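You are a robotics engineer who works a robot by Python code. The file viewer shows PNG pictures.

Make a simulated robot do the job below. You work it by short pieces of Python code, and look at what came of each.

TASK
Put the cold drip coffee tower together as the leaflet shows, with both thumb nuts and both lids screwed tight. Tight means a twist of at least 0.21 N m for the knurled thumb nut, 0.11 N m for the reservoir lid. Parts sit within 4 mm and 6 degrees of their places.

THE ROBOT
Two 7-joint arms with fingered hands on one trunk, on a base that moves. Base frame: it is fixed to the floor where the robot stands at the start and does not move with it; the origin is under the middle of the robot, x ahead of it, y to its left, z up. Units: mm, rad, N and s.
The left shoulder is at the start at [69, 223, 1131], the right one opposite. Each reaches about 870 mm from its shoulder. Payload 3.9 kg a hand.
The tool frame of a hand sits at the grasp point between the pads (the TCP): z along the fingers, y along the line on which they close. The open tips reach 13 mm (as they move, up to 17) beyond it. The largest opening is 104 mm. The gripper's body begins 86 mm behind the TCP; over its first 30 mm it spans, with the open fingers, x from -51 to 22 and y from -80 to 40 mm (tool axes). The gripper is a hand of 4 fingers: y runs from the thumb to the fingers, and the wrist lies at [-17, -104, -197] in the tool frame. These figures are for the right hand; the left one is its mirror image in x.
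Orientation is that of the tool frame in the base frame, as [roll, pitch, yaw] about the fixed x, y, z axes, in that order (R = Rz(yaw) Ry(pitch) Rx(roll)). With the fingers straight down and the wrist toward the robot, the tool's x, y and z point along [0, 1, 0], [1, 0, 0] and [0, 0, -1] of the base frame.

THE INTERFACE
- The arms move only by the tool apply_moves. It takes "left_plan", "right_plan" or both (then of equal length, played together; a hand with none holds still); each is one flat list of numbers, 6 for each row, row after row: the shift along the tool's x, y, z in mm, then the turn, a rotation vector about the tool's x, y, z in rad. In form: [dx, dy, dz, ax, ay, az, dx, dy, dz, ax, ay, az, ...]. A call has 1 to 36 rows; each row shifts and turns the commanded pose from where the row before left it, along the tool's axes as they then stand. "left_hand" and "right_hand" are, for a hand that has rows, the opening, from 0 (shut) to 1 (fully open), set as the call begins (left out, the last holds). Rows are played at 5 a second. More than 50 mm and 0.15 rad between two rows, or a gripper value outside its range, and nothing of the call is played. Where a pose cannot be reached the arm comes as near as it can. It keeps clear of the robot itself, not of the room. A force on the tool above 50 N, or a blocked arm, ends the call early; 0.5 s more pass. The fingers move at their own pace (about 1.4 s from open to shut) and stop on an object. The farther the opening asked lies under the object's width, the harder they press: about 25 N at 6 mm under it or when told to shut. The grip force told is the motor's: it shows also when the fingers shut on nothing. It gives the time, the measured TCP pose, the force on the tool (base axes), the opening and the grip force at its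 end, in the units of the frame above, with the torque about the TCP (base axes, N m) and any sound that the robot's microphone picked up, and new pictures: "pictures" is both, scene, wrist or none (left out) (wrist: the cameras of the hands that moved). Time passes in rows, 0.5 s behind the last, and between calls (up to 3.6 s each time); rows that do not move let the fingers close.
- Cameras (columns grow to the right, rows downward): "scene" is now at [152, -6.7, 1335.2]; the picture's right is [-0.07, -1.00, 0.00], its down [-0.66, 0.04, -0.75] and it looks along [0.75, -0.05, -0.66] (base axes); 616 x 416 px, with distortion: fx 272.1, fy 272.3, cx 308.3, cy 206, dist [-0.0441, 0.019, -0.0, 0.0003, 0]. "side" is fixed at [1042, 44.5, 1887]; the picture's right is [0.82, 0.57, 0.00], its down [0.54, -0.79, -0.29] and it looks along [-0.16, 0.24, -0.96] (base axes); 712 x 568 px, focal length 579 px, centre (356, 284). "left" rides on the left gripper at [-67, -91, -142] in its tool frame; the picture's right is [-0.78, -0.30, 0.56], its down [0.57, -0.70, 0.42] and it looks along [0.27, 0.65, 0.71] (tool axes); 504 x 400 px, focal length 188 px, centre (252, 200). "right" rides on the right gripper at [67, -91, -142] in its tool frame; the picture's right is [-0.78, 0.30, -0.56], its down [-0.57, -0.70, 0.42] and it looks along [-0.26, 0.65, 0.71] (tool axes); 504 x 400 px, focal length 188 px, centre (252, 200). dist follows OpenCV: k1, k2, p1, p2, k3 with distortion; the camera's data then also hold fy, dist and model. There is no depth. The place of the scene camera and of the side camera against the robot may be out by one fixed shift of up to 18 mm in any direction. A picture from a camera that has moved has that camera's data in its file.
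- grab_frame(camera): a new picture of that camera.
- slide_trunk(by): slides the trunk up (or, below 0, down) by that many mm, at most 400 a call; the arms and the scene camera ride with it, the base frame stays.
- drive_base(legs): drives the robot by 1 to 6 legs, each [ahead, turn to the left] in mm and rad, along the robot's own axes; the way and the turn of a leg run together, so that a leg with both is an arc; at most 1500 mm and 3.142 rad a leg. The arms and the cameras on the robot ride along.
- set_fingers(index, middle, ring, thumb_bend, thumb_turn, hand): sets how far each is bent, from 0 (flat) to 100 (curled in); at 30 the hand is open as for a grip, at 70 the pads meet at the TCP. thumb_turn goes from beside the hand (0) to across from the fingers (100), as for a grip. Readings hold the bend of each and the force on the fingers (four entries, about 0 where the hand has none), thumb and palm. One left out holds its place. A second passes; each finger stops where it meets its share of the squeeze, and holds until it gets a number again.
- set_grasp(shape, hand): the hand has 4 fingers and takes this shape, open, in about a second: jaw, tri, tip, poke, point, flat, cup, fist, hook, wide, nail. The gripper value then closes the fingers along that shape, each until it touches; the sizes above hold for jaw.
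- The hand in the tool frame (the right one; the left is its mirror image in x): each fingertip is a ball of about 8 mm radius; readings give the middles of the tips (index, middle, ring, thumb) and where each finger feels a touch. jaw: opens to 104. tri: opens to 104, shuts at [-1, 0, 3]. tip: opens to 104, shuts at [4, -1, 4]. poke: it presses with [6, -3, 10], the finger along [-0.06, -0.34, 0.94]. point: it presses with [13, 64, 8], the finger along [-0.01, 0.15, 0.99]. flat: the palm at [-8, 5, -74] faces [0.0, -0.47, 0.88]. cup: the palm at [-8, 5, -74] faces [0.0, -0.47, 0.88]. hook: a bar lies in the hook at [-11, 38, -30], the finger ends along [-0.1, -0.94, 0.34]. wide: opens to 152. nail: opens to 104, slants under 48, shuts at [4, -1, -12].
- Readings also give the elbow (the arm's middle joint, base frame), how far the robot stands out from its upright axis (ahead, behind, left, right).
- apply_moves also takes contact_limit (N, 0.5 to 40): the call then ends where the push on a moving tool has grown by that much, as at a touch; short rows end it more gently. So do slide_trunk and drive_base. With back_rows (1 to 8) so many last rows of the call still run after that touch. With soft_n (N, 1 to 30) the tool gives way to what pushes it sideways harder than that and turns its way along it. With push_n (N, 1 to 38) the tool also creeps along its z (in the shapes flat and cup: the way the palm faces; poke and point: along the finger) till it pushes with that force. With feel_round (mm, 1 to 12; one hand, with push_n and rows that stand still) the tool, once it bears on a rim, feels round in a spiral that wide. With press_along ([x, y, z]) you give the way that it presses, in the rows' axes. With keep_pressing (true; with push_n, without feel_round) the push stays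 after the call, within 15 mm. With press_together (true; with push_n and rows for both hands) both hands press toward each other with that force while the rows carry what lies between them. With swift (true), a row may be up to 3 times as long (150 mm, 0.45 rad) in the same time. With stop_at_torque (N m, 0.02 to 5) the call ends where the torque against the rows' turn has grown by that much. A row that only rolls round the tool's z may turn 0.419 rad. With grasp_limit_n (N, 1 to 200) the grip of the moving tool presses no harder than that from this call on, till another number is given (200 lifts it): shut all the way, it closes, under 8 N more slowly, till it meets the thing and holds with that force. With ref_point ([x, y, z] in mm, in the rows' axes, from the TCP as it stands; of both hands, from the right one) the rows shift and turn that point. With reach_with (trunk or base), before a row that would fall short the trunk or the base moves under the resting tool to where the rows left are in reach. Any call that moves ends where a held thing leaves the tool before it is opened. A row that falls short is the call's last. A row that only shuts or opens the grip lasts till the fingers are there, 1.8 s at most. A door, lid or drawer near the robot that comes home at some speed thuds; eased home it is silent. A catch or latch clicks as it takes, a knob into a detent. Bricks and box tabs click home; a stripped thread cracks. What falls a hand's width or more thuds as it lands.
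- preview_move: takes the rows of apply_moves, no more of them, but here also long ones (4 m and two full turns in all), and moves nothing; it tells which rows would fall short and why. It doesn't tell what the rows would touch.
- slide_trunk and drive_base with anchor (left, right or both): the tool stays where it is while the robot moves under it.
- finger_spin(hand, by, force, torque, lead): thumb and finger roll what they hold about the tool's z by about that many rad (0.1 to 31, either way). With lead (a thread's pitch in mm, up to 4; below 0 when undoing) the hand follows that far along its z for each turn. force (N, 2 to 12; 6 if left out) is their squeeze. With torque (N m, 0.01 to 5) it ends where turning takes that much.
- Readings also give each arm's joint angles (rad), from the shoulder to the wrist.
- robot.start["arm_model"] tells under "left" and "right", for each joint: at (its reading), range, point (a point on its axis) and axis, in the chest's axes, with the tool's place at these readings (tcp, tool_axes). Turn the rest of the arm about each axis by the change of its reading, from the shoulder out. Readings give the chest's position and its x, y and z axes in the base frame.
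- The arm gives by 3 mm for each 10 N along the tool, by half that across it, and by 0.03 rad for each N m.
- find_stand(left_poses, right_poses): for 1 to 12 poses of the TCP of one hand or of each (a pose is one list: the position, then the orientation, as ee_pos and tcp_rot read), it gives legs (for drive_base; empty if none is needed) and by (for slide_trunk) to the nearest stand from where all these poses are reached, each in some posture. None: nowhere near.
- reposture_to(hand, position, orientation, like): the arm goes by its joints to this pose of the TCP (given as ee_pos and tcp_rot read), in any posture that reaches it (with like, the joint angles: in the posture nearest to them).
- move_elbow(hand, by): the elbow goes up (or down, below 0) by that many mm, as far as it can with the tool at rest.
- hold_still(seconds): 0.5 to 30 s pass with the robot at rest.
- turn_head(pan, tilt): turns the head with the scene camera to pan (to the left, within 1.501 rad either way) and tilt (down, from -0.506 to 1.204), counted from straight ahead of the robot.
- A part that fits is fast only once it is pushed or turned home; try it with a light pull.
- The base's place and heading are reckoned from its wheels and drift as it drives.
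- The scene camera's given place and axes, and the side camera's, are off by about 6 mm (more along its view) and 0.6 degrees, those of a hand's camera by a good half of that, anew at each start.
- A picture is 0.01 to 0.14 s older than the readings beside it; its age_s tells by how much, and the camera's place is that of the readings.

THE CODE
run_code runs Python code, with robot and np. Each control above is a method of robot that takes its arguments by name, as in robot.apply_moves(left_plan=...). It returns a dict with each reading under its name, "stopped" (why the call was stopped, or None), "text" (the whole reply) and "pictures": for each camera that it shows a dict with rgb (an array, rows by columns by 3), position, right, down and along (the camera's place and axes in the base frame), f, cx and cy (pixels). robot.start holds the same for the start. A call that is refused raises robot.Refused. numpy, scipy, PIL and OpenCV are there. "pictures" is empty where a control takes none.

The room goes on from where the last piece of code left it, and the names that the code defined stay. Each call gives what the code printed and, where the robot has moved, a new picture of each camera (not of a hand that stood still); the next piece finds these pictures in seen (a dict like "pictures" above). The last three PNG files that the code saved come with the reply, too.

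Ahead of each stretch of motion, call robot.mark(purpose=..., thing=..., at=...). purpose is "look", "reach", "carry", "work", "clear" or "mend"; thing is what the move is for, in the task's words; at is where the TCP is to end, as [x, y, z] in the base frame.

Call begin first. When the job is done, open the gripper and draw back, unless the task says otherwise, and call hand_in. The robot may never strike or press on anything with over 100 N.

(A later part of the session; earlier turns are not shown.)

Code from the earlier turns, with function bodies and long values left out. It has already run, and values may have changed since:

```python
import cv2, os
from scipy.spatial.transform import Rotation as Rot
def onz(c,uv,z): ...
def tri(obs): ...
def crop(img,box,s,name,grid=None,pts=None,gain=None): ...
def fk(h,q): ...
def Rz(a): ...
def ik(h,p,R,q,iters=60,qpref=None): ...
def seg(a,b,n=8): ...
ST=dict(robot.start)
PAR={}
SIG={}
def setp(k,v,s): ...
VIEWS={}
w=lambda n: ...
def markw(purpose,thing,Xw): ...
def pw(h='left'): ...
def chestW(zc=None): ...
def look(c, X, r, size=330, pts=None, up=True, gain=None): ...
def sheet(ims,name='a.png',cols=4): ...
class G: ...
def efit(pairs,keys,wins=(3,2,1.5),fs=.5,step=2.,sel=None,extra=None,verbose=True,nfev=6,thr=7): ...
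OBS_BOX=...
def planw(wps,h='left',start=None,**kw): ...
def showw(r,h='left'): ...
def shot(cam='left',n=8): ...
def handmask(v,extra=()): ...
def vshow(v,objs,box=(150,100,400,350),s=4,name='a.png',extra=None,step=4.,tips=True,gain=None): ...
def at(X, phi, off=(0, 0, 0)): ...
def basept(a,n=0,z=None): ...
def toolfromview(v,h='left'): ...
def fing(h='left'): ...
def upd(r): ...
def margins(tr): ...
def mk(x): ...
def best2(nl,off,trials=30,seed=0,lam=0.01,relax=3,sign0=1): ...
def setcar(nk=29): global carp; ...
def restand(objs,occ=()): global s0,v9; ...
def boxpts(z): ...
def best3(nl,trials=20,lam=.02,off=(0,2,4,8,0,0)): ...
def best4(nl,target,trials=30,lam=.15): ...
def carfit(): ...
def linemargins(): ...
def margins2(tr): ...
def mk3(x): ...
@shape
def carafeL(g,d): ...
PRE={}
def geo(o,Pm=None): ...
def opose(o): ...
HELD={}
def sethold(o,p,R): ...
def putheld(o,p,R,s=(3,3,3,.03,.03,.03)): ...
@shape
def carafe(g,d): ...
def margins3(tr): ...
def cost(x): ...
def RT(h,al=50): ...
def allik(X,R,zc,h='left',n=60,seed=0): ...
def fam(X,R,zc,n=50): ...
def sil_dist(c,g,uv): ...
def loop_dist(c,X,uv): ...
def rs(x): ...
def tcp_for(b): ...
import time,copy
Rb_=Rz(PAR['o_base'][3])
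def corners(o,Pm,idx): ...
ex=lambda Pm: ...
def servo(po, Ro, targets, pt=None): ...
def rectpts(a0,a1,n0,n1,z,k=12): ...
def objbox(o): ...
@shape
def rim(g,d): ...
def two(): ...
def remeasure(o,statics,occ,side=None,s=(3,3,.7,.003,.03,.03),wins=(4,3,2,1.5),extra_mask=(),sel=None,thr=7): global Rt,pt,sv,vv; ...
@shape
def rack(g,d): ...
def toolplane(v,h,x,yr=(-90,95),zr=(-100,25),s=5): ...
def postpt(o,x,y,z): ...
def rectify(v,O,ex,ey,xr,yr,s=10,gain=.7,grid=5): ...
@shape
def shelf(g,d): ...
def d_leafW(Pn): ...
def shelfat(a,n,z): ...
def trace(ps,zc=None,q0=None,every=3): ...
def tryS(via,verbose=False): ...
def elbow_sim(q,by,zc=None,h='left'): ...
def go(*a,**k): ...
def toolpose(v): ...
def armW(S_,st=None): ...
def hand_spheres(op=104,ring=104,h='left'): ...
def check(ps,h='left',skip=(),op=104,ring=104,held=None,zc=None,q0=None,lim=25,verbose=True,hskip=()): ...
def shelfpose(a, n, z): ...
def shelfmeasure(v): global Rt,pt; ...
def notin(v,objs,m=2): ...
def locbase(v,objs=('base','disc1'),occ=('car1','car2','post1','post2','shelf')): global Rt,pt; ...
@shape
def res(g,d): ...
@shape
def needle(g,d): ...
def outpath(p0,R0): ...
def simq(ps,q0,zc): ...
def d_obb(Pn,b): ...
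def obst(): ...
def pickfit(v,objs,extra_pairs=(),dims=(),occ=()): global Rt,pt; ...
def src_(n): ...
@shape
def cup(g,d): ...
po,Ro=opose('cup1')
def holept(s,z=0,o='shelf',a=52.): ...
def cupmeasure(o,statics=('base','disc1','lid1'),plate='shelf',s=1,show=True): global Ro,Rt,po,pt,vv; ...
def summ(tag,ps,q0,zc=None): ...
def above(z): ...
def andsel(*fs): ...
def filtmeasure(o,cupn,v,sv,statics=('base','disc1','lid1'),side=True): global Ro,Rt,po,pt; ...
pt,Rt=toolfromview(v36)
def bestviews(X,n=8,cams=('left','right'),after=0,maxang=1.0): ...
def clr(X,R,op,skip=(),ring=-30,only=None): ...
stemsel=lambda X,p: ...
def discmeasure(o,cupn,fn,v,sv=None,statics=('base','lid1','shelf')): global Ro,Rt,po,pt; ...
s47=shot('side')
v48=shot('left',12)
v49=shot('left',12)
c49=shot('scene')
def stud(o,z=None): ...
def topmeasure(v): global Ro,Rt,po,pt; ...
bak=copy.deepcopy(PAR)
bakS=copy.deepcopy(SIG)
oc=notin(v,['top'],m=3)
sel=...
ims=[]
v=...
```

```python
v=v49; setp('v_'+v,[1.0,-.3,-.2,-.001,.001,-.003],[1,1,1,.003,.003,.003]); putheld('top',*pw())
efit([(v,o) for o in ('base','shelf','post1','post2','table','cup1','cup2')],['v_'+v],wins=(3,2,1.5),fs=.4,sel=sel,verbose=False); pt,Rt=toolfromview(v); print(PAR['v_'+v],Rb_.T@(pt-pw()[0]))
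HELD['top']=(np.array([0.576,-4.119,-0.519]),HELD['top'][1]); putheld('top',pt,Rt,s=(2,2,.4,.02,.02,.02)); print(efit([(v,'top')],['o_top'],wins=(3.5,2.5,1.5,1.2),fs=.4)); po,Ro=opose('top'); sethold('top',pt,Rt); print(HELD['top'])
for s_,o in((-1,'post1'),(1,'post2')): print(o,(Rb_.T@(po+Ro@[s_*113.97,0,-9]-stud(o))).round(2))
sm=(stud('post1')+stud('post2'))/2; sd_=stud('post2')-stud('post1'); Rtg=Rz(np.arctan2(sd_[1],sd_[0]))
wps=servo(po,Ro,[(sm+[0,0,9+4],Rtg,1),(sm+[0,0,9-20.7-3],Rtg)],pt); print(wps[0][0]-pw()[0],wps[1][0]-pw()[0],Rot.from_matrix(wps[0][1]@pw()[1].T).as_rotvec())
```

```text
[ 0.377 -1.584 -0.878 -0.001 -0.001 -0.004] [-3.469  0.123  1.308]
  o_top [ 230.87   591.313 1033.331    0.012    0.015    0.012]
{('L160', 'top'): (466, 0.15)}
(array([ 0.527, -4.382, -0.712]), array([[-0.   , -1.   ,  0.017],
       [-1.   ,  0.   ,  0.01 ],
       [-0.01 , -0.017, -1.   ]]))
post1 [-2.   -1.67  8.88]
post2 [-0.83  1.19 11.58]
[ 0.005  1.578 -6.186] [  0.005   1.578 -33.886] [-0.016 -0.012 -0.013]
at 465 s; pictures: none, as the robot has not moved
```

```python
rows1,ps1=planw([wps[0][:2]],n=2,ease=False); rows2,ps2=planw([wps[1][:2]],v=3.5,start=ps1[-1],ease=False)
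r=upd(robot.apply_moves(left_plan=rows1+rows2,contact_limit=2.5)); showw(r); fing()
v50=shot('left',12); c50=shot('scene'); handmask(v50)
crop(VIEWS[c50],(215,120,305,220),9,'b.png',gain=.8);
```

```text
t 468.0 l p [ 230.3  594.3 1003.6] phi -105.7 tilt [ 0.5 -0.7] F [ 0.3 -0.1 -0.6] T [0.1  0.01 0.07] w 50.5 gf 13.8 elb [  83.  524. 1446.] q [ 0.45  1.58 -1.23  1.26  2.45 -1.31 -2.51] zc 1454.2
   > stopped in row 10 (left hand): the force on the tool changed by as much as was asked; the commanded pose now lies on the row's line, as far along as the tool got
  tips [[-9.8, 32.3, 3.9], [10.4, 31.7, 3.8], [30.0, -4.2, -63.8], [0.3, -36.9, 2.8]] touch [[-11.9, 27.5, 3.7], [14.4, 26.7, 4.2], None, [0.2, -30.6, 3.3]] ff [7.9, 6.7, 0.0, 0.1, 13.4, 0.1] bend [51.0, 52.0, 100.0, 50.0, 100.0]
at 468 s; pictures: scene, left, side, b.png
```

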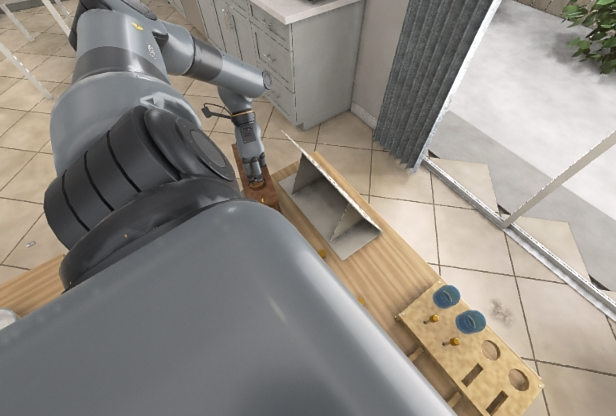

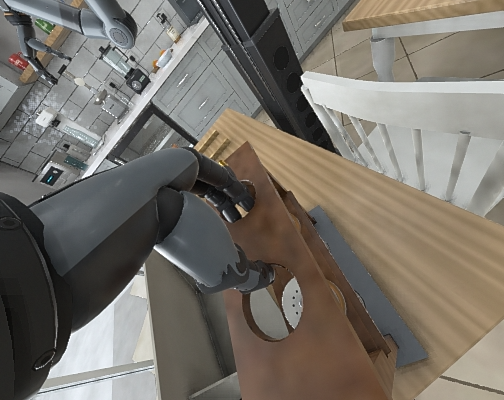

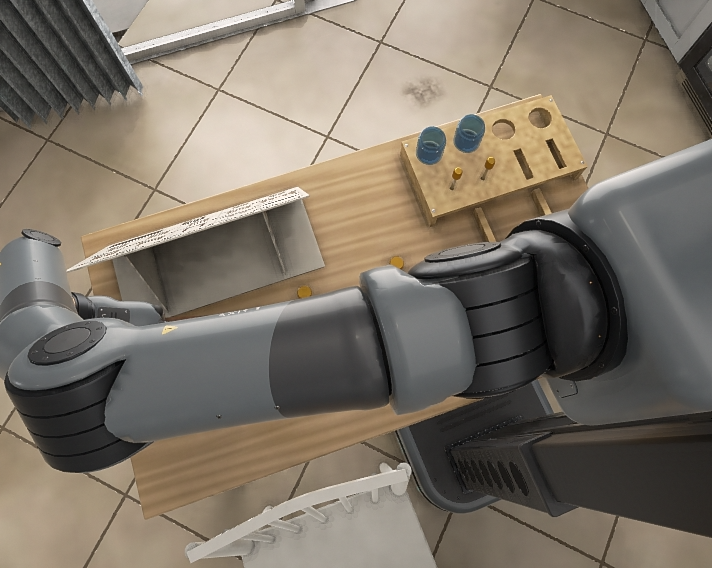

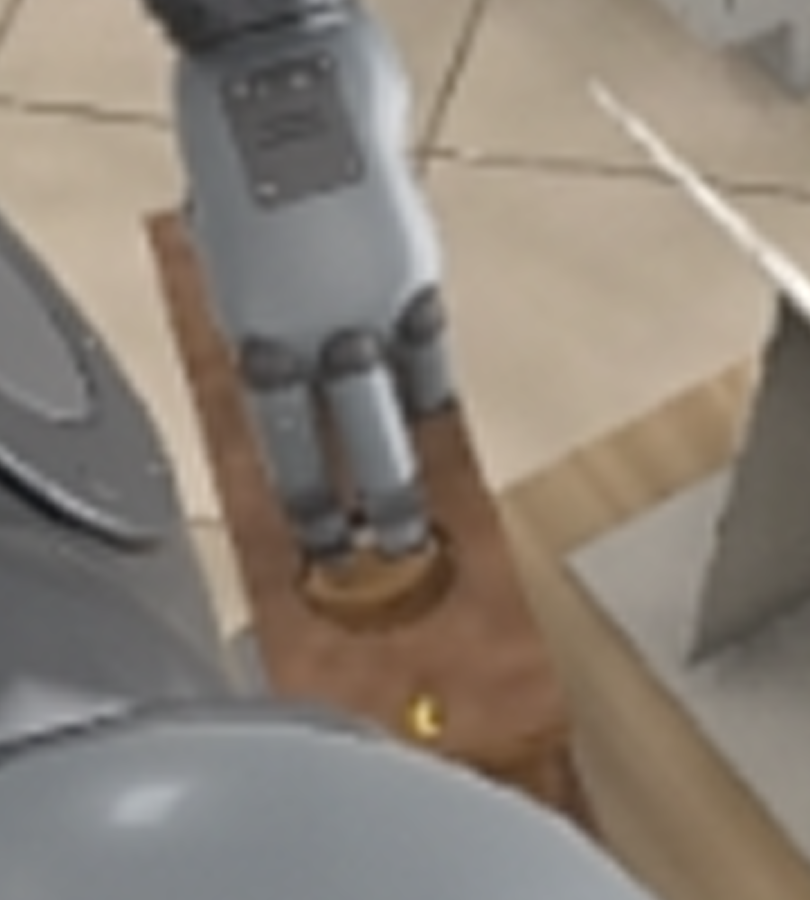

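```python
def topmeasure(v):
    global po,Ro,pt,Rt
    putheld('top',*pw()); setp('v_'+v,[1.0,-.6,-.4,-.001,.001,-.003],[1,1,1,.003,.003,.003])
    oc=notin(v,['top'],m=3)
    sel={'base':notin(v,['top','post1','post2','shelf','car1','car2'],m=2),'shelf':notin(v,['top','post1','post2','cup1','cup2','disc1','disc2'],m=2),'post2':notin(v,['top','shelf'],m=2),'post1':notin(v,['top','shelf'],m=2),'table':notin(v,['top','post2','post1','shelf','base'],m=3),'cup1':andsel(oc,above(888)),'cup2':andsel(oc,above(888)),'disc1':oc,'disc2':oc}
    print(efit([(v,o) for o in('base','shelf','table','cup1','cup2')],['v_'+v],wins=(3,2,1.5),fs=.4,sel=sel,verbose=False),PAR['v_'+v]); pt,Rt=toolfromview(v); print('view-reading',pt-pw()[0],Rot.from_matrix(Rt@pw()[1].T).as_rotvec())
    putheld('top',pt,Rt,s=(2,2,.4,.02,.02,.02))
    print(efit([(v,'top')],['o_top'],wins=(3,2,1.5,1.2),fs=.4))
    po,Ro=opose('top'); print('plate',po.round(1),'normal',Ro[:,2].round(4),'yaw',np.degrees(np.arctan2(Ro[1,0],Ro[0,0])),'in hand',Rt.T@(po-pt),(Rt.T@Ro)[:,2])
    for s_,o in((-1,'post1'),(1,'post2')):
        hb=po+Ro@[s_*113.97,0,-9]; print(o,'hole bottom - post top (a,n,z)',(Rb_.T@(hb-stud(o,0))).round(2))
topmeasure(v50)
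vshow(v50,['top','post1','post2','base','shelf'],box=(190,100,504,400),s=4,name='a.png',gain=.8,step=5,tips=False);
```

```text
{('L163', 'base'): (204, 0.28), ('L163', 'shelf'): (95, 0.35), ('L163', 'table'): (84, 0.21)} [-1.435 -0.813 -0.89  -0.002 -0.004 -0.002]
view-reading [-1.904 -3.093  0.619] [-0.002 -0.004 -0.002]
  o_top [ 230.086  595.311 1005.317    0.       0.016    0.008]
{('L163', 'top'): (462, 0.11)}
plate [ 230.1  595.3 1005.3] normal [ 0.009 -0.015  1.   ] yaw 74.20408063138454 in hand [ 0.569 -4.411 -1.137] [ 0.029  0.023 -0.999]
post1 hole bottom - post top (a,n,z) [1.73 1.46 1.53]
post2 hole bottom - post top (a,n,z) [2.62 1.73 4.24]
at 468 s; pictures: a.png
```

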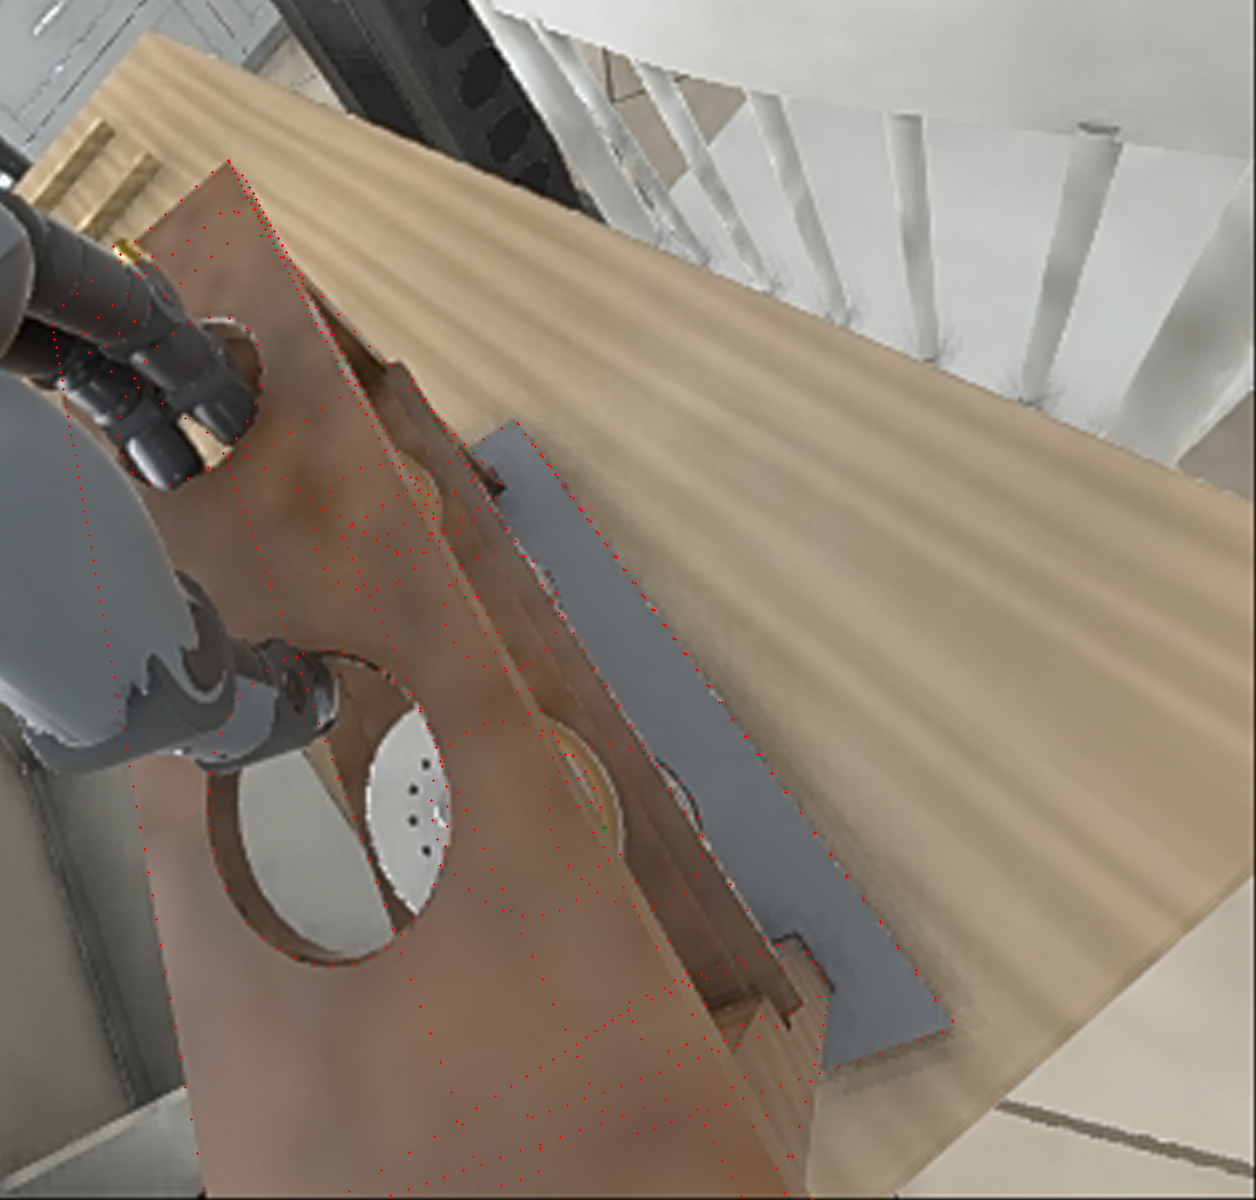

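```python
p,R=pw(); PRE.pop('top',None); setp('o_top',[230.4,594.0,1002.4,np.radians(74.2)],[2,2,1,.01])
print([ (k,ST[k]) for k in ST if 'allow' in k])
n1=opose('nut1')[0]; n2=opose('nut2')[0]; sN=stud('post1'); sF=stud('post2')
heldn=(np.array([[-4,0,5],[-4,0,12.]]),np.array([14.5,9]))
for ph in(-20,0,15,30,50):
    gN=at(n1+[0,0,19.5],ph,(-4,0,0))
    w1=[(p+[0,0,38],R,12),(basept(-130,-45,1045),-75,50),([315,330,1010],(ph-50)/2,50),(gN+[0,-10,170],ph,40),(gN,ph)]
    rows,ps=planw(w1,v=42,w=0.12); q=summ('reach %d'%ph,ps,ST['left_joint angles']); check(ps[2:],op=60,ring=-30,skip=('nut1','table'),lim=35,q0=simq(ps[:2],ST['left_joint angles'],None)[0][-1])
    for phS_ in(-45,):
        w2=[(gN+[0,-10,150],ph,40),([312,345,1020],ph-15,50),(basept(-20,-55,1060),phS_+10,60),(sF+[0,0,42],phS_,10),(sF+[0,0,17],phS_)]
        rows,ps2=planw(w2,v=32,w=0.11,start=ps[-1]); summ('   carry',ps2,q); check(ps2,op=30,ring=-30,q0=q,held=heldn,skip=('nut1','table'),lim=35)
X=n1+[0,0,10]; bv=bestviews(X,8); print(bv); X2=n2+[0,0,10]; bv2=bestviews(X2,4,maxang=1.1); print(bv2)
sheet([look(nm,X,24,size=300,gain=.8) for _,nm,_ in bv]+[look(nm,X2,24,size=300,gain=.8) for _,nm,_ in bv2],cols=4)
```

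```text
[("left joints allow a turn about the tool's z of", [1.222, -2.094]), ("right joints allow a turn about the tool's z of", [4.014, -3.665])]
reach -20 19 bad 1 maxstep 1.1 q [-0.13  0.67 -0.78  1.18  0.53 -0.04  0.08] minq6 0.01 maxq4 2.27
rows 17 ikfail [] q [-0.12  0.67 -0.78  1.18  0.49 -0.03  0.12] min|q6| 0.01 elbow [   8.  401. 1215.] near {('hand', 'top'): (24, 4), ('hand', 'post1_stud'): (27, 0), ('hand', 'post1'): (34, 4), ('hand', 'leaflet'): (23, 10), ('hand', 'gus1b'): (29, 13), ('hand', 'gus1'): (1, 16), ('arm', 'top'): (5, 14), ('arm', 'post1'): (7, 16), ('arm', 'post1_stud'): (29, 14), ('hand', 'foot'): (3, 16), ('hand', 'shelf'): (31, 16), ('arm', 'shelf'): (27, 16)}
   carry 22 bad 0 maxstep 0.27 q [ 0.04  1.38 -0.88  0.61 -0.29  1.27  0.94] minq6 0.05 maxq4 2.2
rows 22 ikfail [] q [ 0.04  1.38 -0.88  0.61 -0.29  1.27  0.94] min|q6| 0.05 elbow [  43.  518. 1378.] near {('hand', 'foot'): (25, 0), ('hand', 'gus1'): (2, 0), ('arm', 'top'): (4, 1), ('arm', 'post1'): (8, 0), ('arm', 'post1_stud'): (28, 1), ('hand', 'gus1b'): (33, 2), ('hand', 'top'): (18, 21), ('hand', 'leaflet'): (28, 6), ('held', 'top'): (8, 21), ('hand', 'post2_stud'): (15, 21), ('held', 'post2_stud'): (-4, 21), ('held', 'post2'): (17, 21), ('hand', 'post2'): (27, 21)}
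reach 0 22 bad 1 maxstep 1.24 q [ 0.71  0.77 -2.1   1.28  2.61  0.67 -0.58] minq6 0.06 maxq4 2.23
rows 20 ikfail [] q [ 0.7   0.77 -2.1   1.28  2.61  0.67 -0.59] min|q6| 0.06 elbow [ 199.  413. 1286.] near {('hand', 'top'): (23, 5), ('hand', 'post1_stud'): (28, 0), ('hand', 'post1'): (35, 5), ('hand', 'leaflet'): (24, 13), ('hand', 'gus1'): (-7, 16), ('hand', 'gus1b'): (28, 15), ('hand', 'foot'): (4, 19)}
   carry 22 bad 11 maxstep 1.62 q [ 0.29  1.5  -1.01  0.77  2.8  -1.21 -1.97] minq6 0.24 maxq4 2.48
rows 22 ikfail [9, 10, 11, 12, 13, 14, 15, 16, 17, 18, 19, 20, 21] q [ 2.94  2.54 -2.54  0.06 -1.41  1.35 -2.97] min|q6| 0.25 elbow [  13.  502. 1404.] near {('hand', 'foot'): (27, 0), ('hand', 'gus1'): (-2, 2), ('hand', 'gus1b'): (33, 4), ('hand', 'leaflet'): (28, 6), ('held', 'top'): (8, 21), ('hand', 'post2_stud'): (15, 21), ('held', 'post2_stud'): (-4, 21), ('hand', 'top'): (18, 21), ('held', 'post2'): (17, 21), ('hand', 'post2'): (27, 21)}
reach 15 24 bad 10 maxstep 0.87 q [ 0.64  0.79 -1.94  1.28  2.83  0.73 -0.69] minq6 0.0 maxq4 2.26
rows 22 ikfail [9, 10, 11, 12, 13, 14, 15, 16, 17, 18, 19, 20, 21] q [ 0.8   0.64 -2.54  1.13 -0.43 -0.79 -2.97] min|q6| 0.02 elbow [ 222.  385. 1282.] near {('hand', 'top'): (23, 5), ('hand', 'post1_stud'): (28, 0), ('hand', 'post1'): (34, 5), ('hand', 'leaflet'): (25, 14), ('hand', 'gus1'): (-6, 21), ('hand', 'gus1b'): (29, 18), ('hand', 'foot'): (4, 21), ('arm', 'top'): (26, 21), ('arm', 'post1'): (33, 21)}
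   carry 22 bad 20 maxstep 1.23 q [ 0.3   1.5  -1.02  0.77  2.81 -1.21 -1.97] minq6 0.02 maxq4 2.27
rows 22 ikfail [0, 1, 2, 3, 4, 5, 6, 7, 8, 9, 10, 12, 13, 14, 15, 16, 17, 18] q [ 0.22  1.49 -0.88  0.79  2.73 -1.21 -1.94] min|q6| 0.09 elbow [  68.  524. 1417.] near {('hand', 'foot'): (26, 0), ('hand', 'gus1'): (-1, 0), ('hand', 'gus1b'): (33, 2), ('hand', 'leaflet'): (29, 6), ('held', 'top'): (8, 21), ('hand', 'post2_stud'): (15, 21), ('held', 'post2_stud'): (-4, 21), ('hand', 'top'): (18, 21), ('held', 'post2'): (17, 21), ('hand', 'post2'): (27, 21)}
reach 30 26 bad 15 maxstep 0.97 q [ 0.2   0.82 -1.18  1.3   2.83  0.73 -1.16] minq6 0.01 maxq4 2.28
rows 24 ikfail [8, 12, 13, 14, 15, 16, 17, 18, 19, 20, 21, 22, 23] q [ 0.03  0.76 -0.9   1.3   2.83  0.67 -1.38] min|q6| 0.01 elbow [  50.  420. 1229.] near {('hand', 'top'): (24, 5), ('hand', 'post1_stud'): (28, 0), ('hand', 'post1'): (34, 5), ('hand', 'leaflet'): (24, 16), ('hand', 'gus1'): (-4, 20), ('hand', 'gus1b'): (31, 19), ('hand', 'foot'): (5, 23)}
   carry 23 bad 13 maxstep 1.09 q [ 0.23  1.48 -1.4   0.71  0.09  1.22  0.83] minq6 0.09 maxq4 2.34
rows 23 ikfail [0, 1, 2, 3, 4, 5, 6, 7, 8, 9, 10, 11, 12] q [ 0.15  1.45 -1.2   0.67 -0.04  1.23  0.87] min|q6| 0.12 elbow [  52.  522. 1396.] near {('hand', 'foot'): (27, 0), ('hand', 'gus1'): (0, 0), ('hand', 'leaflet'): (30, 6), ('held', 'top'): (8, 22), ('hand', 'post2_stud'): (15, 22), ('held', 'post2_stud'): (-4, 22), ('hand', 'top'): (18, 22), ('held', 'post2'): (17, 22), ('hand', 'post2'): (27, 22)}
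reach 50 29 bad 14 maxstep 1.24 q [-0.15  0.5  -0.49  1.29  2.77  0.82 -1.5 ] minq6 0.0 maxq4 2.28
rows 27 ikfail [12, 13, 14, 15, 16, 17, 18, 19, 20, 21, 22] q [-0.25  0.31 -0.2   1.3   2.67  0.71 -1.76] min|q6| 0.00 elbow [ -21.  316. 1179.] near {('hand', 'top'): (23, 6), ('hand', 'post1_stud'): (28, 0), ('hand', 'post1'): (34, 5), ('hand', 'leaflet'): (26, 18), ('hand', 'gus1'): (11, 23), ('hand', 'foot'): (10, 26)}
   carry 26 bad 19 maxstep 1.28 q [-0.09  1.34 -0.17  0.87  2.23 -1.28 -1.77] minq6 0.61 maxq4 2.48
rows 26 ikfail [1, 2, 3, 4, 5, 6, 7, 8, 9, 10, 11, 12, 13, 14, 15, 16, 17, 18] q [-0.1   1.32 -0.13  0.88  2.19 -1.3  -1.76] min|q6| 0.08 elbow [  30.  518. 1376.] near {('hand', 'foot'): (29, 0), ('hand', 'gus1'): (11, 2), ('held', 'top'): (8, 25), ('hand', 'post2_stud'): (15, 25), ('held', 'post2_stud'): (-4, 25), ('hand', 'top'): (18, 25), ('held', 'post2'): (17, 25), ('hand', 'post2'): (27, 25)}
[(345, 'L18', 33), (379, 'L93', 78), (388, 'L16', 41), (395, 'L88', 78), (413, 'L86', 79), (426, 'L156', 52), (443, 'L133', 55), (450, 'L128', 45)]
[(210, 'L13', 57), (294, 'L11', 66), (374, 'L78', 77), (426, 'L136', 29)]
at 468 s; pictures: a.png
```

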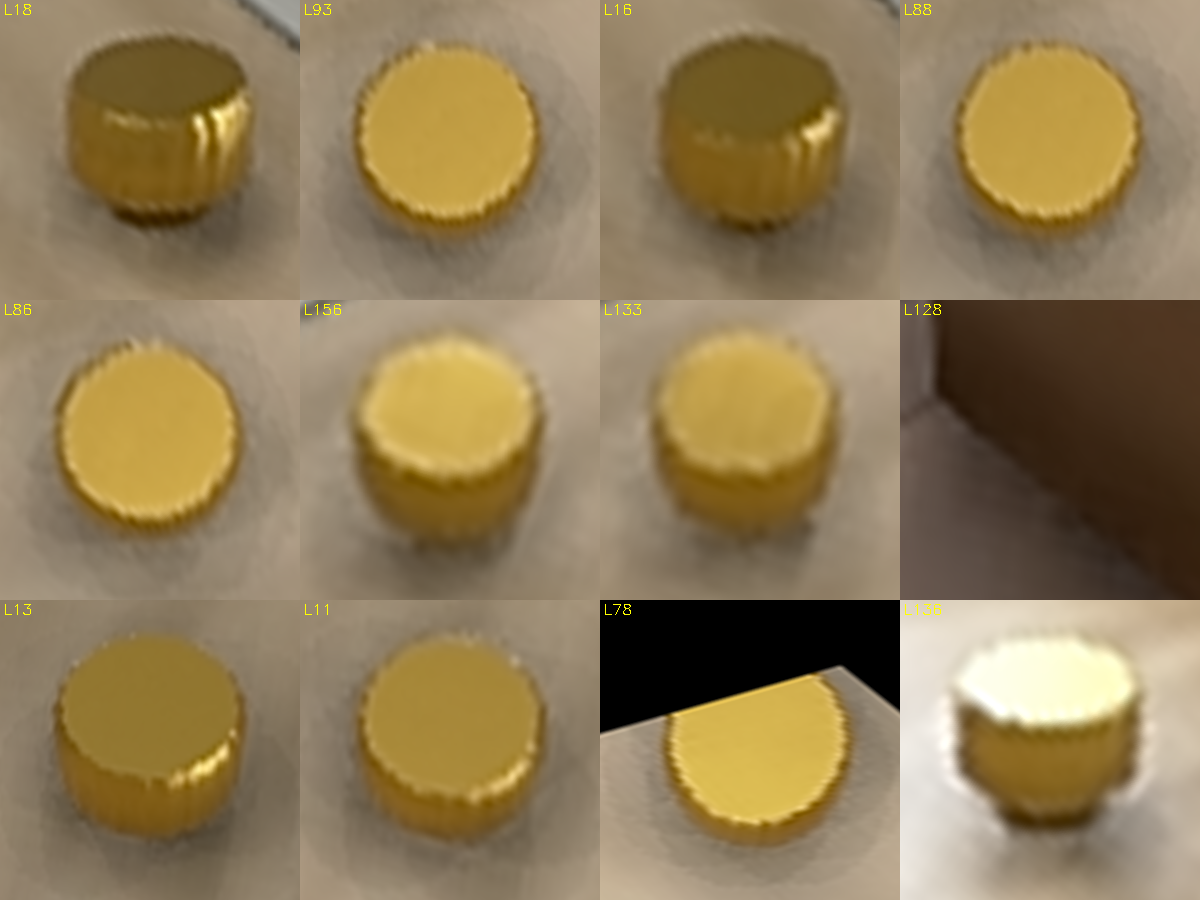

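```python
A_=onz(w('L125'),(348,145.5),727); B_=onz(w('L125'),(295.5,131.5),727); print(A_,B_)
print(tri([(w('L125'),(299.5,67.5)),(w('L154'),(253,105)),(w(s47),(264,212))]))
pts=np.vstack([seg(np.array([A_[0],A_[1],727]),np.array([414,A_[1],900.]),20),seg(A_,B_,10)])
sheet([look(v,[400,365,810],130,size=450,gain=.8,pts=pts) for v in('L125','L154',s47)],cols=3)
```

```text
[372.376 376.341 727.   ] [541.736 375.974 727.   ]
(array([426.325, 374.969, 925.022]), [1.5, 1.1, 2.1])
at 468 s; pictures: a.png
```

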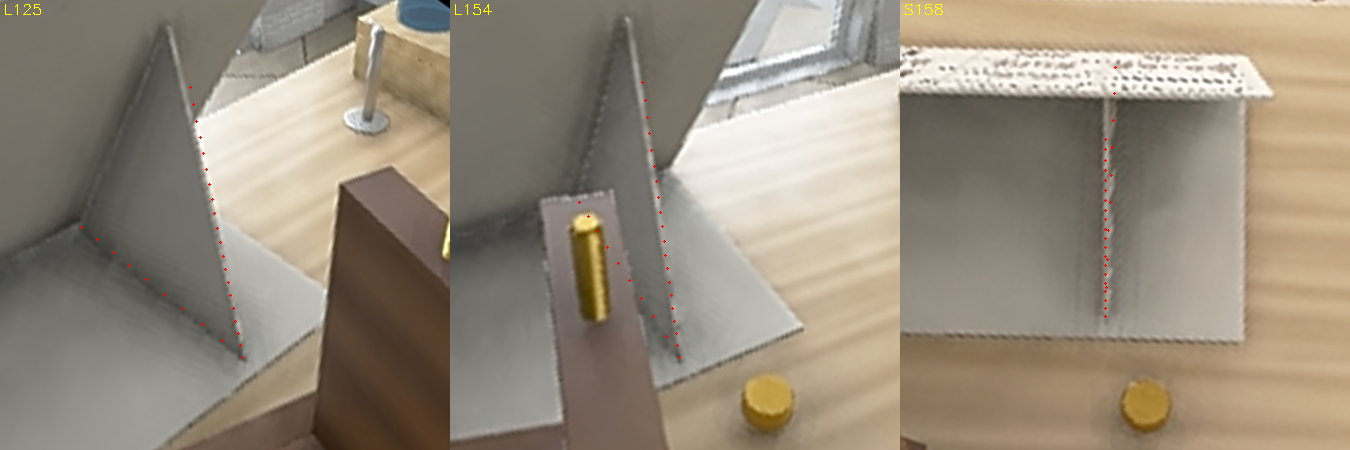

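```python
for k in('gus1','gus1b','gus2','gus2b'): OBS_BOX.pop(k,None)
for nm,yy in(('g1',375.5),('g2',637)):
    for i,(z0,z1) in enumerate(((724,760),(760,795),(795,830),(830,865),(865,900),(900,928))):
        x0=372+(z0-727)*54/198-1; OBS_BOX[nm+'abcdef'[i]]=(((x0+470)/2,yy,(z0+z1)/2),((470-x0)/2,3,(z1-z0)/2),0)
OBS_BOX['foot']=((458,504,725),(98,212,3),0)
def chain(tag,wps,start,q,zc=None,v=40,w_=0.12,**ck):
    rows,ps=planw(wps,v=v,w=w_,start=start); q2=summ(tag,ps,q,zc); check(ps,q0=q,zc=zc,**ck); return ps[-1],q2
q0=np.array(ST['left_joint angles'])
for ph in(-70,-45):
    gN=at(n2+[0,0,19.5],ph,(-4,0,0))
    w1=[(p+[0,0,38],R,12),(basept(-130,-25,1045),-100,50),([300,290,1020],-85,60),(gN+[0,10,150],ph,50),(gN,ph)]
    e,q=chain('reach nut2 %d'%ph,w1,(p,R),q0,op=60,ring=-30,skip=('nut2','table'),lim=30)
    for phS_ in(-30,-45,-60):
        w2=[(gN+[0,10,130],ph,50),([305,300,1010],(ph+phS_)/2,60),(basept(-60,-70,1055),phS_,60),(sF+[0,0,44],phS_,12),(sF+[0,0,17],phS_)]
        e2,q2=chain('   carry %d'%phS_,w2,e,q,v=32,op=30,ring=-30,held=heldn,skip=('nut2','table','post2_stud'),lim=30)
```

```text
reach nut2 -70 19 bad 0 maxstep 0.3 q [ 0.51  0.64 -1.72  1.26  1.12  0.   -0.43] minq6 0.0 maxq4 2.19
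rows 19 ikfail [] q [ 0.51  0.64 -1.72  1.26  1.12  0.   -0.43] min|q6| 0.00 elbow [ 169.  384. 1240.] near {('hand', 'top'): (12, 0), ('hand', 'post1_stud'): (20, 2)}
   carry -30 26 bad 0 maxstep 0.19 q [ 0.09  1.6  -1.27  0.96  0.22  0.97  0.93] minq6 0.01 maxq4 2.25
rows 26 ikfail [] q [ 0.09  1.6  -1.27  0.96  0.22  0.97  0.93] min|q6| 0.01 elbow [  36.  528. 1435.] near {('hand', 'top'): (18, 25), ('held', 'top'): (8, 25), ('held', 'post2'): (17, 25), ('hand', 'post2'): (27, 25)}
   carry -45 26 bad 7 maxstep 0.45 q [ 0.2   1.49 -0.85  0.79  2.71 -1.21 -1.94] minq6 0.08 maxq4 2.26
rows 26 ikfail [16, 17, 18, 19, 20, 21] q [ 0.15  1.48 -0.74  0.8   2.64 -1.21 -1.91] min|q6| 0.08 elbow [  61.  524. 1412.] near {('hand', 'top'): (18, 25), ('held', 'top'): (8, 25), ('held', 'post2'): (17, 25), ('hand', 'post2'): (27, 25)}
   carry -60 26 bad 2 maxstep 0.33 q [ 0.48  1.35 -1.14  0.5   2.69 -1.46 -2.18] minq6 0.08 maxq4 2.23
rows 26 ikfail [19, 20] q [ 0.48  1.35 -1.13  0.5   2.68 -1.46 -2.17] min|q6| 0.08 elbow [ 116.  511. 1392.] near {('hand', 'top'): (18, 25), ('held', 'top'): (8, 25), ('held', 'post2'): (17, 25), ('hand', 'post2'): (27, 25)}
reach nut2 -45 20 bad 0 maxstep 0.5 q [ 0.01  0.52 -1.07  1.22  0.2  -0.15  0.18] minq6 0.15 maxq4 2.21
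rows 20 ikfail [] q [ 0.01  0.52 -1.07  1.22  0.2  -0.15  0.18] min|q6| 0.15 elbow [  44.  358. 1190.] near {('hand', 'top'): (11, 0), ('hand', 'post1_stud'): (20, 2)}
   carry -30 26 bad 2 maxstep 0.25 q [-0.18  1.48 -0.75  0.87 -0.14  1.01  1.09] minq6 0.01 maxq4 2.23
rows 26 ikfail [17] q [-0.18  1.48 -0.75  0.87 -0.14  1.01  1.09] min|q6| 0.01 elbow [  11.  524. 1406.] near {('hand', 'top'): (18, 25), ('held', 'top'): (8, 25), ('held', 'post2'): (17, 25), ('hand', 'post2'): (27, 25)}
   carry -45 26 bad 0 maxstep 0.31 q [ 0.36  1.51 -1.65  0.75  0.24  1.21  0.77] minq6 0.04 maxq4 2.23
rows 26 ikfail [] q [ 0.36  1.51 -1.65  0.75  0.24  1.21  0.77] min|q6| 0.04 elbow [  69.  524. 1415.] near {('hand', 'top'): (18, 25), ('held', 'top'): (8, 25), ('held', 'post2'): (17, 25), ('hand', 'post2'): (27, 25)}
   carry -60 26 bad 5 maxstep 0.82 q [ 0.52  1.35 -1.22  0.48  2.75 -1.46 -2.19] minq6 0.06 maxq4 2.27
rows 26 ikfail [18, 19, 20, 21] q [ 0.5   1.35 -1.19  0.48  2.72 -1.46 -2.19] min|q6| 0.06 elbow [ 119.  510. 1392.] near {('hand', 'top'): (18, 25), ('held', 'top'): (8, 25), ('held', 'post2'): (17, 25), ('hand', 'post2'): (27, 25)}
at 468 s; pictures: none, as the robot has not moved
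```

```python
pu=p+[0,0,38]; cp,cR=chestW(); qu=ik('left',cR.T@(pu-cp),cR.T@R,q0)[0]; print(qu.round(2))
for by in(-100,-150):
  qe=elbow_sim(qu,by); print('elbow',by,qe.round(2),(fk('left',qe)[2][3]@cR.T+cp).round(0))
  ph=-35; phS_=-30
  gN=at(n2+[0,0,19.5],ph,(-4,0,0))
  w1=[(basept(-130,-35,1040),-60,50),([305,290,1010],-35,60),(gN+[0,10,150],ph,50),(gN,ph)]
  e,q=chain('reach nut2 %d'%ph,w1,(pu,R),qe,op=60,ring=-30,skip=('nut2','table'),lim=30)
  w2=[(gN+[0,10,130],ph,50),([315,290,1000],-18,60),(basept(-100,-85,1045),-18,60),(sF+[0,0,44],phS_,12),(sF+[0,0,17],phS_)]
  e2,q2=chain('   carry %d'%phS_,w2,e,q,v=32,op=30,ring=-30,held=heldn,skip=('nut2','table','post2_stud'),lim=30)
  for ph in(10,25,45):
    gN=at(n1+[0,0,19.5],ph,(-4,0,0))
    w1=[(sF+[0,0,42],phS_,12),(basept(-100,-70,1042),-10,60),([310,335,1000],ph,50),(gN+[0,-8,150],ph,40),(gN,ph)]
    e3,q3=chain('reach nut1 %d'%ph,w1,e2,q2,op=55,ring=-30,skip=('nut1','table'),lim=30)
    w2=[(gN+[0,-8,150],ph,40),([305,335,1000],ph-10,50),(sN+[50,-30,44],-20,30),(sN+[0,0,42],-35,10),(sN+[0,0,17],-35)]
    e4,q4=chain('   carry',w2,e3,q3,v=32,op=30,ring=-30,held=heldn,skip=('nut1','table','post1_stud'),lim=30)
```

```text
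[ 0.47  1.68 -1.22  1.35  2.47 -1.33 -2.48]
elbow -100 [-0.26  1.29  0.    1.38  1.89 -1.66 -2.23] [   0.  515. 1373.]
reach nut2 -35 21 bad 0 maxstep 0.37 q [-0.19  0.31 -0.72  1.25  0.24 -0.27 -0.12] minq6 0.27 maxq4 2.3
rows 21 ikfail [] q [-0.19  0.31 -0.72  1.25  0.24 -0.27 -0.12] min|q6| 0.27 elbow [  -6.  305. 1174.] near {('hand', 'top'): (22, 7), ('hand', 'post1_stud'): (18, 6)}
   carry -30 25 bad 0 maxstep 0.28 q [-0.33  1.21  0.2   1.1   2.   -1.14 -1.44] minq6 0.32 maxq4 2.28
rows 25 ikfail [] q [-0.33  1.21  0.2   1.1   2.   -1.14 -1.44] min|q6| 0.32 elbow [ -17.  508. 1359.] near {('held', 'top'): (8, 24), ('hand', 'top'): (18, 24), ('held', 'post2'): (17, 24), ('hand', 'post2'): (27, 24)}
reach nut1 10 18 bad 0 maxstep 0.57 q [-0.31  0.19 -0.19  1.13 -0.26 -0.19  0.55] minq6 0.19 maxq4 2.27
rows 18 ikfail [] q [-0.31  0.19 -0.19  1.13 -0.26 -0.19  0.55] min|q6| 0.19 elbow [ -36.  282. 1175.] near {('hand', 'top'): (24, 6), ('hand', 'leaflet'): (28, 11), ('hand', 'g1c'): (21, 15), ('hand', 'g1a'): (6, 17), ('hand', 'g1b'): (11, 16), ('hand', 'foot'): (8, 17)}
   carry 17 bad 3 maxstep 0.52 q [-1.07  1.06  0.42  2.11  1.74 -0.72 -1.07] minq6 0.24 maxq4 2.3
rows 17 ikfail [12, 13] q [-1.07  1.06  0.42  2.11  1.74 -0.72 -1.06] min|q6| 0.24 elbow [-162.  458. 1410.] near {('hand', 'foot'): (28, 0), ('hand', 'g1a'): (19, 0), ('hand', 'g1b'): (15, 0), ('hand', 'g1c'): (25, 1), ('hand', 'top'): (18, 16), ('held', 'top'): (8, 16), ('held', 'post1'): (17, 16), ('hand', 'post1'): (27, 16)}
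reach nut1 25 19 bad 1 maxstep 0.56 q [-0.31  0.02 -0.    1.07 -0.77 -0.22  1.02] minq6 0.21 maxq4 2.27
rows 19 ikfail [] q [-0.31  0.02 -0.    1.07 -0.77 -0.22  1.02] min|q6| 0.22 elbow [ -30.  239. 1170.] near {('hand', 'top'): (25, 6), ('hand', 'g1c'): (21, 17), ('hand', 'g1a'): (7, 18), ('hand', 'g1b'): (11, 18), ('hand', 'foot'): (8, 18)}
   carry 18 bad 3 maxstep 0.62 q [-1.07  1.06  0.42  2.11  1.74 -0.72 -1.07] minq6 0.3 maxq4 2.31
rows 18 ikfail [14] q [-1.07  1.06  0.42  2.11  1.74 -0.72 -1.06] min|q6| 0.30 elbow [-162.  458. 1410.] near {('hand', 'foot'): (28, 0), ('hand', 'g1a'): (20, 0), ('hand', 'g1b'): (16, 0), ('hand', 'g1c'): (24, 0), ('hand', 'top'): (18, 17), ('held', 'top'): (8, 17), ('held', 'post1'): (17, 17), ('hand', 'post1'): (27, 17)}
reach nut1 45 21 bad 0 maxstep 0.72 q [-0.29  0.09 -0.16  1.04 -0.99 -0.5   1.66] minq6 0.2 maxq4 2.28
rows 21 ikfail [] q [-0.29  0.09 -0.16  1.04 -0.99 -0.5   1.66] min|q6| 0.20 elbow [ -26.  254. 1170.] near {('hand', 'top'): (24, 6), ('hand', 'g1a'): (10, 20), ('hand', 'g1b'): (17, 19), ('hand', 'g1c'): (27, 18), ('hand', 'foot'): (12, 20)}
   carry 20 bad 3 maxstep 0.41 q [-1.07  1.06  0.42  2.11  1.74 -0.72 -1.07] minq6 0.4 maxq4 2.33
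rows 20 ikfail [15, 16] q [-1.07  1.06  0.42  2.11  1.74 -0.72 -1.06] min|q6| 0.41 elbow [-162.  458. 1410.] near {('hand', 'g1a'): (21, 0), ('hand', 'g1b'): (20, 0), ('hand', 'g1c'): (30, 1), ('hand', 'top'): (18, 19), ('held', 'top'): (8, 19), ('held', 'post1'): (17, 19), ('hand', 'post1'): (27, 19)}
elbow -150 [-0.24  1.09  0.2   1.39  1.65 -1.83 -2.19] [  -6.  495. 1325.]
reach nut2 -35 21 bad 0 maxstep 0.21 q [-0.26  0.16 -0.49  1.28  0.42 -0.38 -0.56] minq6 0.38 maxq4 2.3
rows 21 ikfail [] q [-0.26  0.16 -0.49  1.28  0.42 -0.38 -0.56] min|q6| 0.38 elbow [ -21.  265. 1170.] near {('hand', 'top'): (22, 7), ('hand', 'post1_stud'): (18, 6)}
   carry -30 25 bad 0 maxstep 0.19 q [-0.24  0.97  0.49  1.13  1.6  -1.35 -1.38] minq6 0.44 maxq4 2.29
rows 25 ikfail [] q [-0.24  0.97  0.49  1.13  1.6  -1.35 -1.38] min|q6| 0.44 elbow [ -12.  483. 1304.] near {('held', 'top'): (8, 24), ('hand', 'top'): (18, 24), ('held', 'post2'): (17, 24), ('hand', 'post2'): (27, 24)}
reach nut1 10 18 bad 0 maxstep 0.26 q [-0.31  0.07 -0.03  1.19  0.02 -0.25  0.08] minq6 0.25 maxq4 2.29
rows 18 ikfail [] q [-0.31  0.07 -0.03  1.19  0.02 -0.25  0.08] min|q6| 0.25 elbow [ -32.  252. 1171.] near {('hand', 'top'): (24, 6), ('hand', 'leaflet'): (28, 11), ('hand', 'g1c'): (21, 15), ('hand', 'g1a'): (6, 17), ('hand', 'g1b'): (11, 16), ('hand', 'foot'): (8, 17)}
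   carry 17 bad 0 maxstep 0.25 q [-0.98  0.89  0.44  2.12  1.6  -0.88 -1.04] minq6 0.31 maxq4 2.33
rows 17 ikfail [] q [-0.98  0.89  0.44  2.12  1.6  -0.88 -1.04] min|q6| 0.31 elbow [-175.  433. 1368.] near {('hand', 'foot'): (28, 0), ('hand', 'g1a'): (19, 0), ('hand', 'g1b'): (15, 0), ('hand', 'g1c'): (25, 1), ('hand', 'top'): (18, 16), ('held', 'top'): (8, 16), ('held', 'post1'): (17, 16), ('hand', 'post1'): (27, 16)}
reach nut1 25 19 bad 0 maxstep 0.27 q [-0.27 -0.14  0.2   1.12 -0.49 -0.22  0.49] minq6 0.22 maxq4 2.29
rows 19 ikfail [] q [-0.27 -0.14  0.2   1.12 -0.49 -0.22  0.49] min|q6| 0.22 elbow [ -14.  199. 1170.] near {('hand', 'top'): (25, 6), ('hand', 'g1c'): (21, 17), ('hand', 'g1a'): (7, 18), ('hand', 'g1b'): (11, 18), ('hand', 'foot'): (8, 18)}
   carry 18 bad 0 maxstep 0.26 q [-1.    0.93  0.43  2.12  1.63 -0.84 -1.05] minq6 0.28 maxq4 2.34
rows 18 ikfail [] q [-1.    0.93  0.43  2.12  1.63 -0.84 -1.05] min|q6| 0.28 elbow [-172.  439. 1378.] near {('hand', 'foot'): (28, 0), ('hand', 'g1a'): (20, 0), ('hand', 'g1b'): (16, 0), ('hand', 'g1c'): (24, 0), ('hand', 'top'): (18, 17), ('held', 'top'): (8, 17), ('held', 'post1'): (17, 17), ('hand', 'post1'): (27, 17)}
reach nut1 45 21 bad 0 maxstep 0.26 q [-0.25 -0.2   0.28  1.02 -1.22 -0.31  1.41] minq6 0.31 maxq4 2.29
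rows 21 ikfail [] q [-0.25 -0.2   0.28  1.02 -1.22 -0.31  1.41] min|q6| 0.31 elbow [  -5.  186. 1171.] near {('hand', 'top'): (24, 6), ('hand', 'g1a'): (10, 20), ('hand', 'g1b'): (17, 19), ('hand', 'g1c'): (27, 18), ('hand', 'foot'): (12, 20)}
   carry 20 bad 0 maxstep 0.22 q [-0.92  0.77  0.46  2.12  1.52 -0.99 -1.04] minq6 0.35 maxq4 2.36
rows 20 ikfail [] q [-0.92  0.77  0.46  2.12  1.52 -0.99 -1.04] min|q6| 0.35 elbow [-178.  412. 1338.] near {('hand', 'g1a'): (21, 0), ('hand', 'g1b'): (20, 0), ('hand', 'g1c'): (30, 1), ('hand', 'top'): (18, 19), ('held', 'top'): (8, 19), ('held', 'post1'): (17, 19), ('hand', 'post1'): (27, 19)}
at 468 s; pictures: none, as the robot has not moved
```

```python
markw('clear','top plate',pu)
r=go([(pu,R)],v=14,head=2,hand=0.66); fing()
gN=at(n2+[0,0,19.5],-35,(-4,0,0)); markw('reach','thumb nut',gN)
r=upd(robot.set_grasp(shape='tip',hand='left')); showw(r); fing()
r=upd(robot.move_elbow(hand='left',by=-150)); showw(r)
v51=shot('left',12); s51=shot('side'); handmask(v51)
crop(VIEWS[s51],(40,290,300,420),5,'a.png',gain=.8);
```

```text
t 470.7 l p [ 229.3  590.  1041.4] phi -105.7 tilt [ 0.4 -0.8] F [-0.3  0.4  0.4] T [-0.01  0.01  0.01] w 69.9 gf 0.0 elb [  71.  524. 1473.] q [ 0.45  1.69 -1.21  1.36  2.47 -1.33 -2.48] zc 1453.6
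  tips [[-11.1, 42.5, 4.4], [11.1, 41.8, 3.7], [29.8, -5.8, -53.9], [-0.1, -42.6, 3.2]] touch None ff [0.1, 0.0, 0.0, 0.1, 0.0, 0.0] bend [44.0, 44.0, 95.0, 43.0, 99.0]
t 471.6 l p [ 229.4  590.2 1041.4] phi -105.7 tilt [ 0.4 -0.8] F [-0.1  0.  -0.4] T [-0.01  0.02  0.03] w 90.7 gf 0.0 elb [  73.  523. 1473.] q [ 0.45  1.69 -1.21  1.36  2.47 -1.33 -2.48] zc 1453.6
  tips [[-12.0, 57.7, 3.0], [11.7, -2.8, -43.8], [29.8, -5.8, -53.9], [-0.1, -59.3, 0.5]] touch None ff [0.0, 0.0, 0.1, 0.0, 0.0, 0.0] bend [32.0, 92.0, 95.0, 36.0, 98.0]
t 474.0 l p [ 229.2  589.8 1041.3] phi -105.7 tilt [ 0.5 -0.8] F [ 0.4 -0.6  0.7] T [0.   0.   0.01] w 98.3 gf 0.1 elb [  -7.  491. 1326.] q [-0.26  1.09  0.21  1.4   1.66 -1.83 -2.19] zc 1454.0
at 474 s; pictures: scene, left, side, a.png
```

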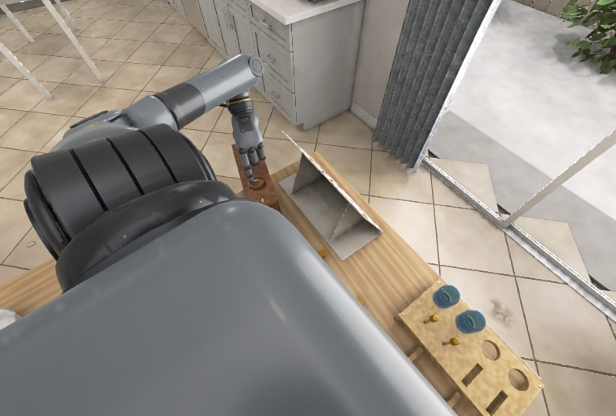

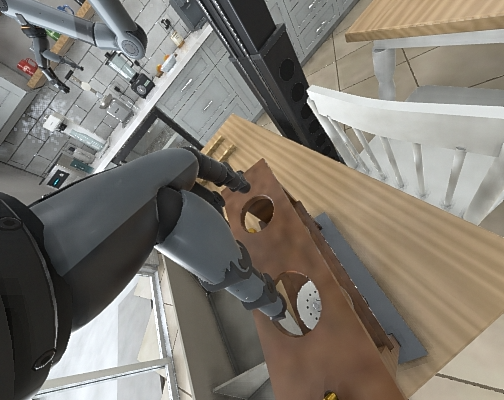

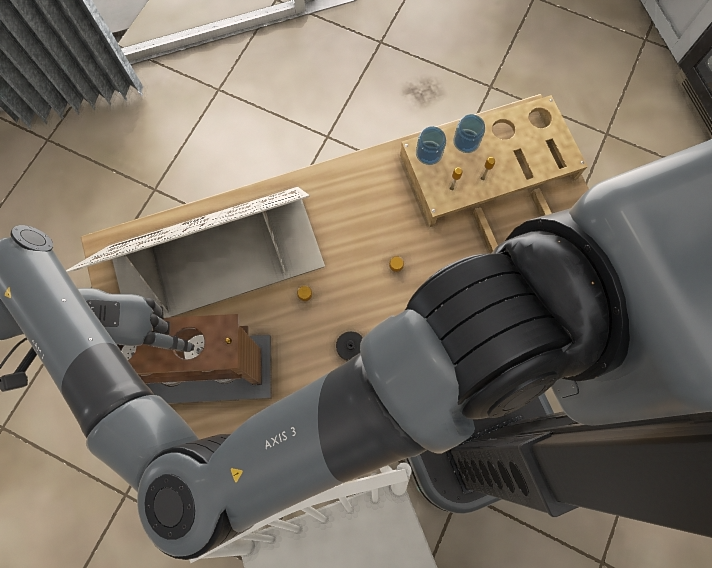

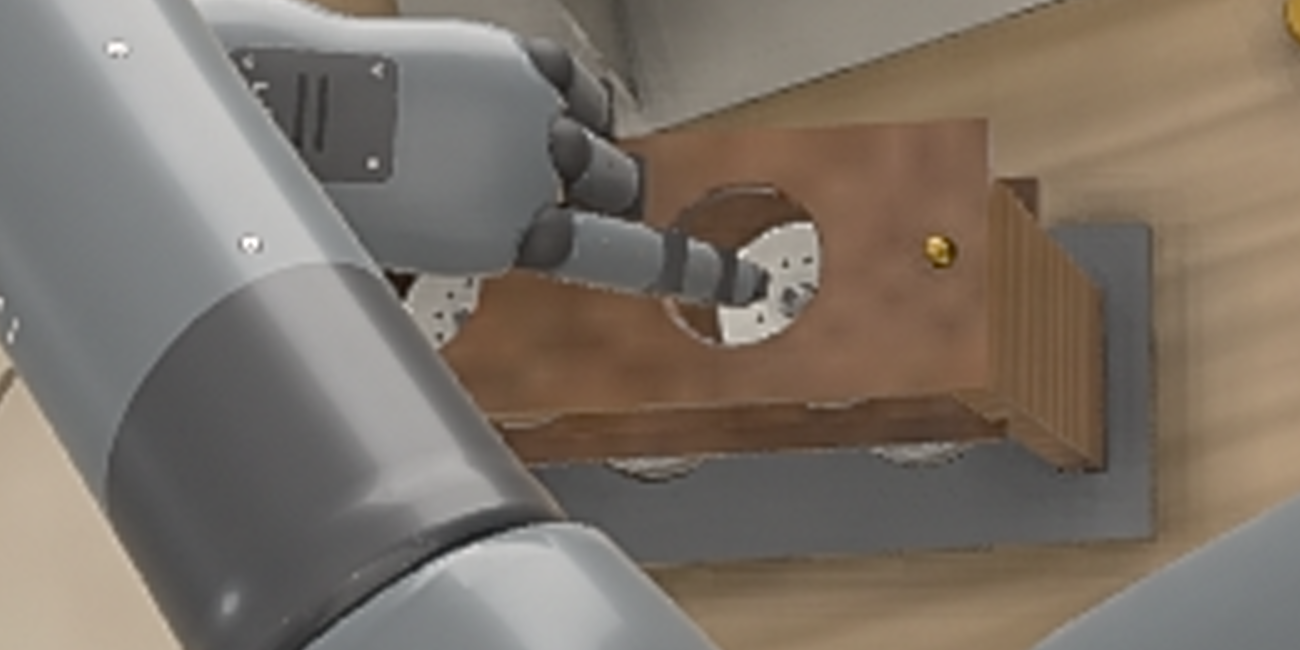

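```python
ph=-35
w1=[(basept(-130,-35,1042),-60,50),([305,290,1010],-35,60),(gN+[0,10,150],ph,50),(gN+[0,0,36],ph)]
r=go(w1,v=42,w_=0.12,hand=0.42,chk=dict(op=70,ring=-30,skip=('table',),lim=30)); fing()
v52=shot('left',12); s52=shot('side'); handmask(v52)
setp('o_nut2',PAR['o_nut2'],[3,3,.01]); setp('d_nut',PAR['d_nut'],[.5,.5,.7]); print(efit([(v52,'nut2')],['o_nut2','d_nut'],wins=(3,2,1.5,1.2),fs=.4))
vshow(v52,['nut2'],box=(210,170,330,300),s=8,name='a.png',gain=.8,step=2.5);
```

```text
rows 20 ikfail [] q [-0.34  0.17 -0.48  1.46  0.35 -0.49 -0.51] min|q6| 0.49 elbow [ -45.  267. 1175.] near {('hand', 'top'): (24, 7), ('hand', 'post1_stud'): (21, 7)}
t 478.4 l p [314.2 152.5 779. ] phi -35.0 tilt [ 0.2 -0.2] F [0.1 0.3 0.9] T [-0.03 -0.03 -0.01] w 40.6 gf 0.1 elb [ -42.  282. 1178.] q [-0.32  0.22 -0.53  1.47  0.34 -0.46 -0.43] zc 1453.6
  tips [[-9.8, 29.1, 4.7], [10.7, -3.4, -44.8], [29.8, -5.8, -53.9], [0.4, -30.1, 3.2]] touch None ff [0.0, 0.0, 0.0, 0.0, 0.0, 0.0] bend [53.0, 93.0, 95.0, 55.0, 100.0]
  o_nut2 [311.946 150.542  -0.001]
  d_nut [14.6  21.25  7.41]
{('L167', 'nut2'): (36, 0.1)}
at 478 s; pictures: scene, left, side, a.png
```

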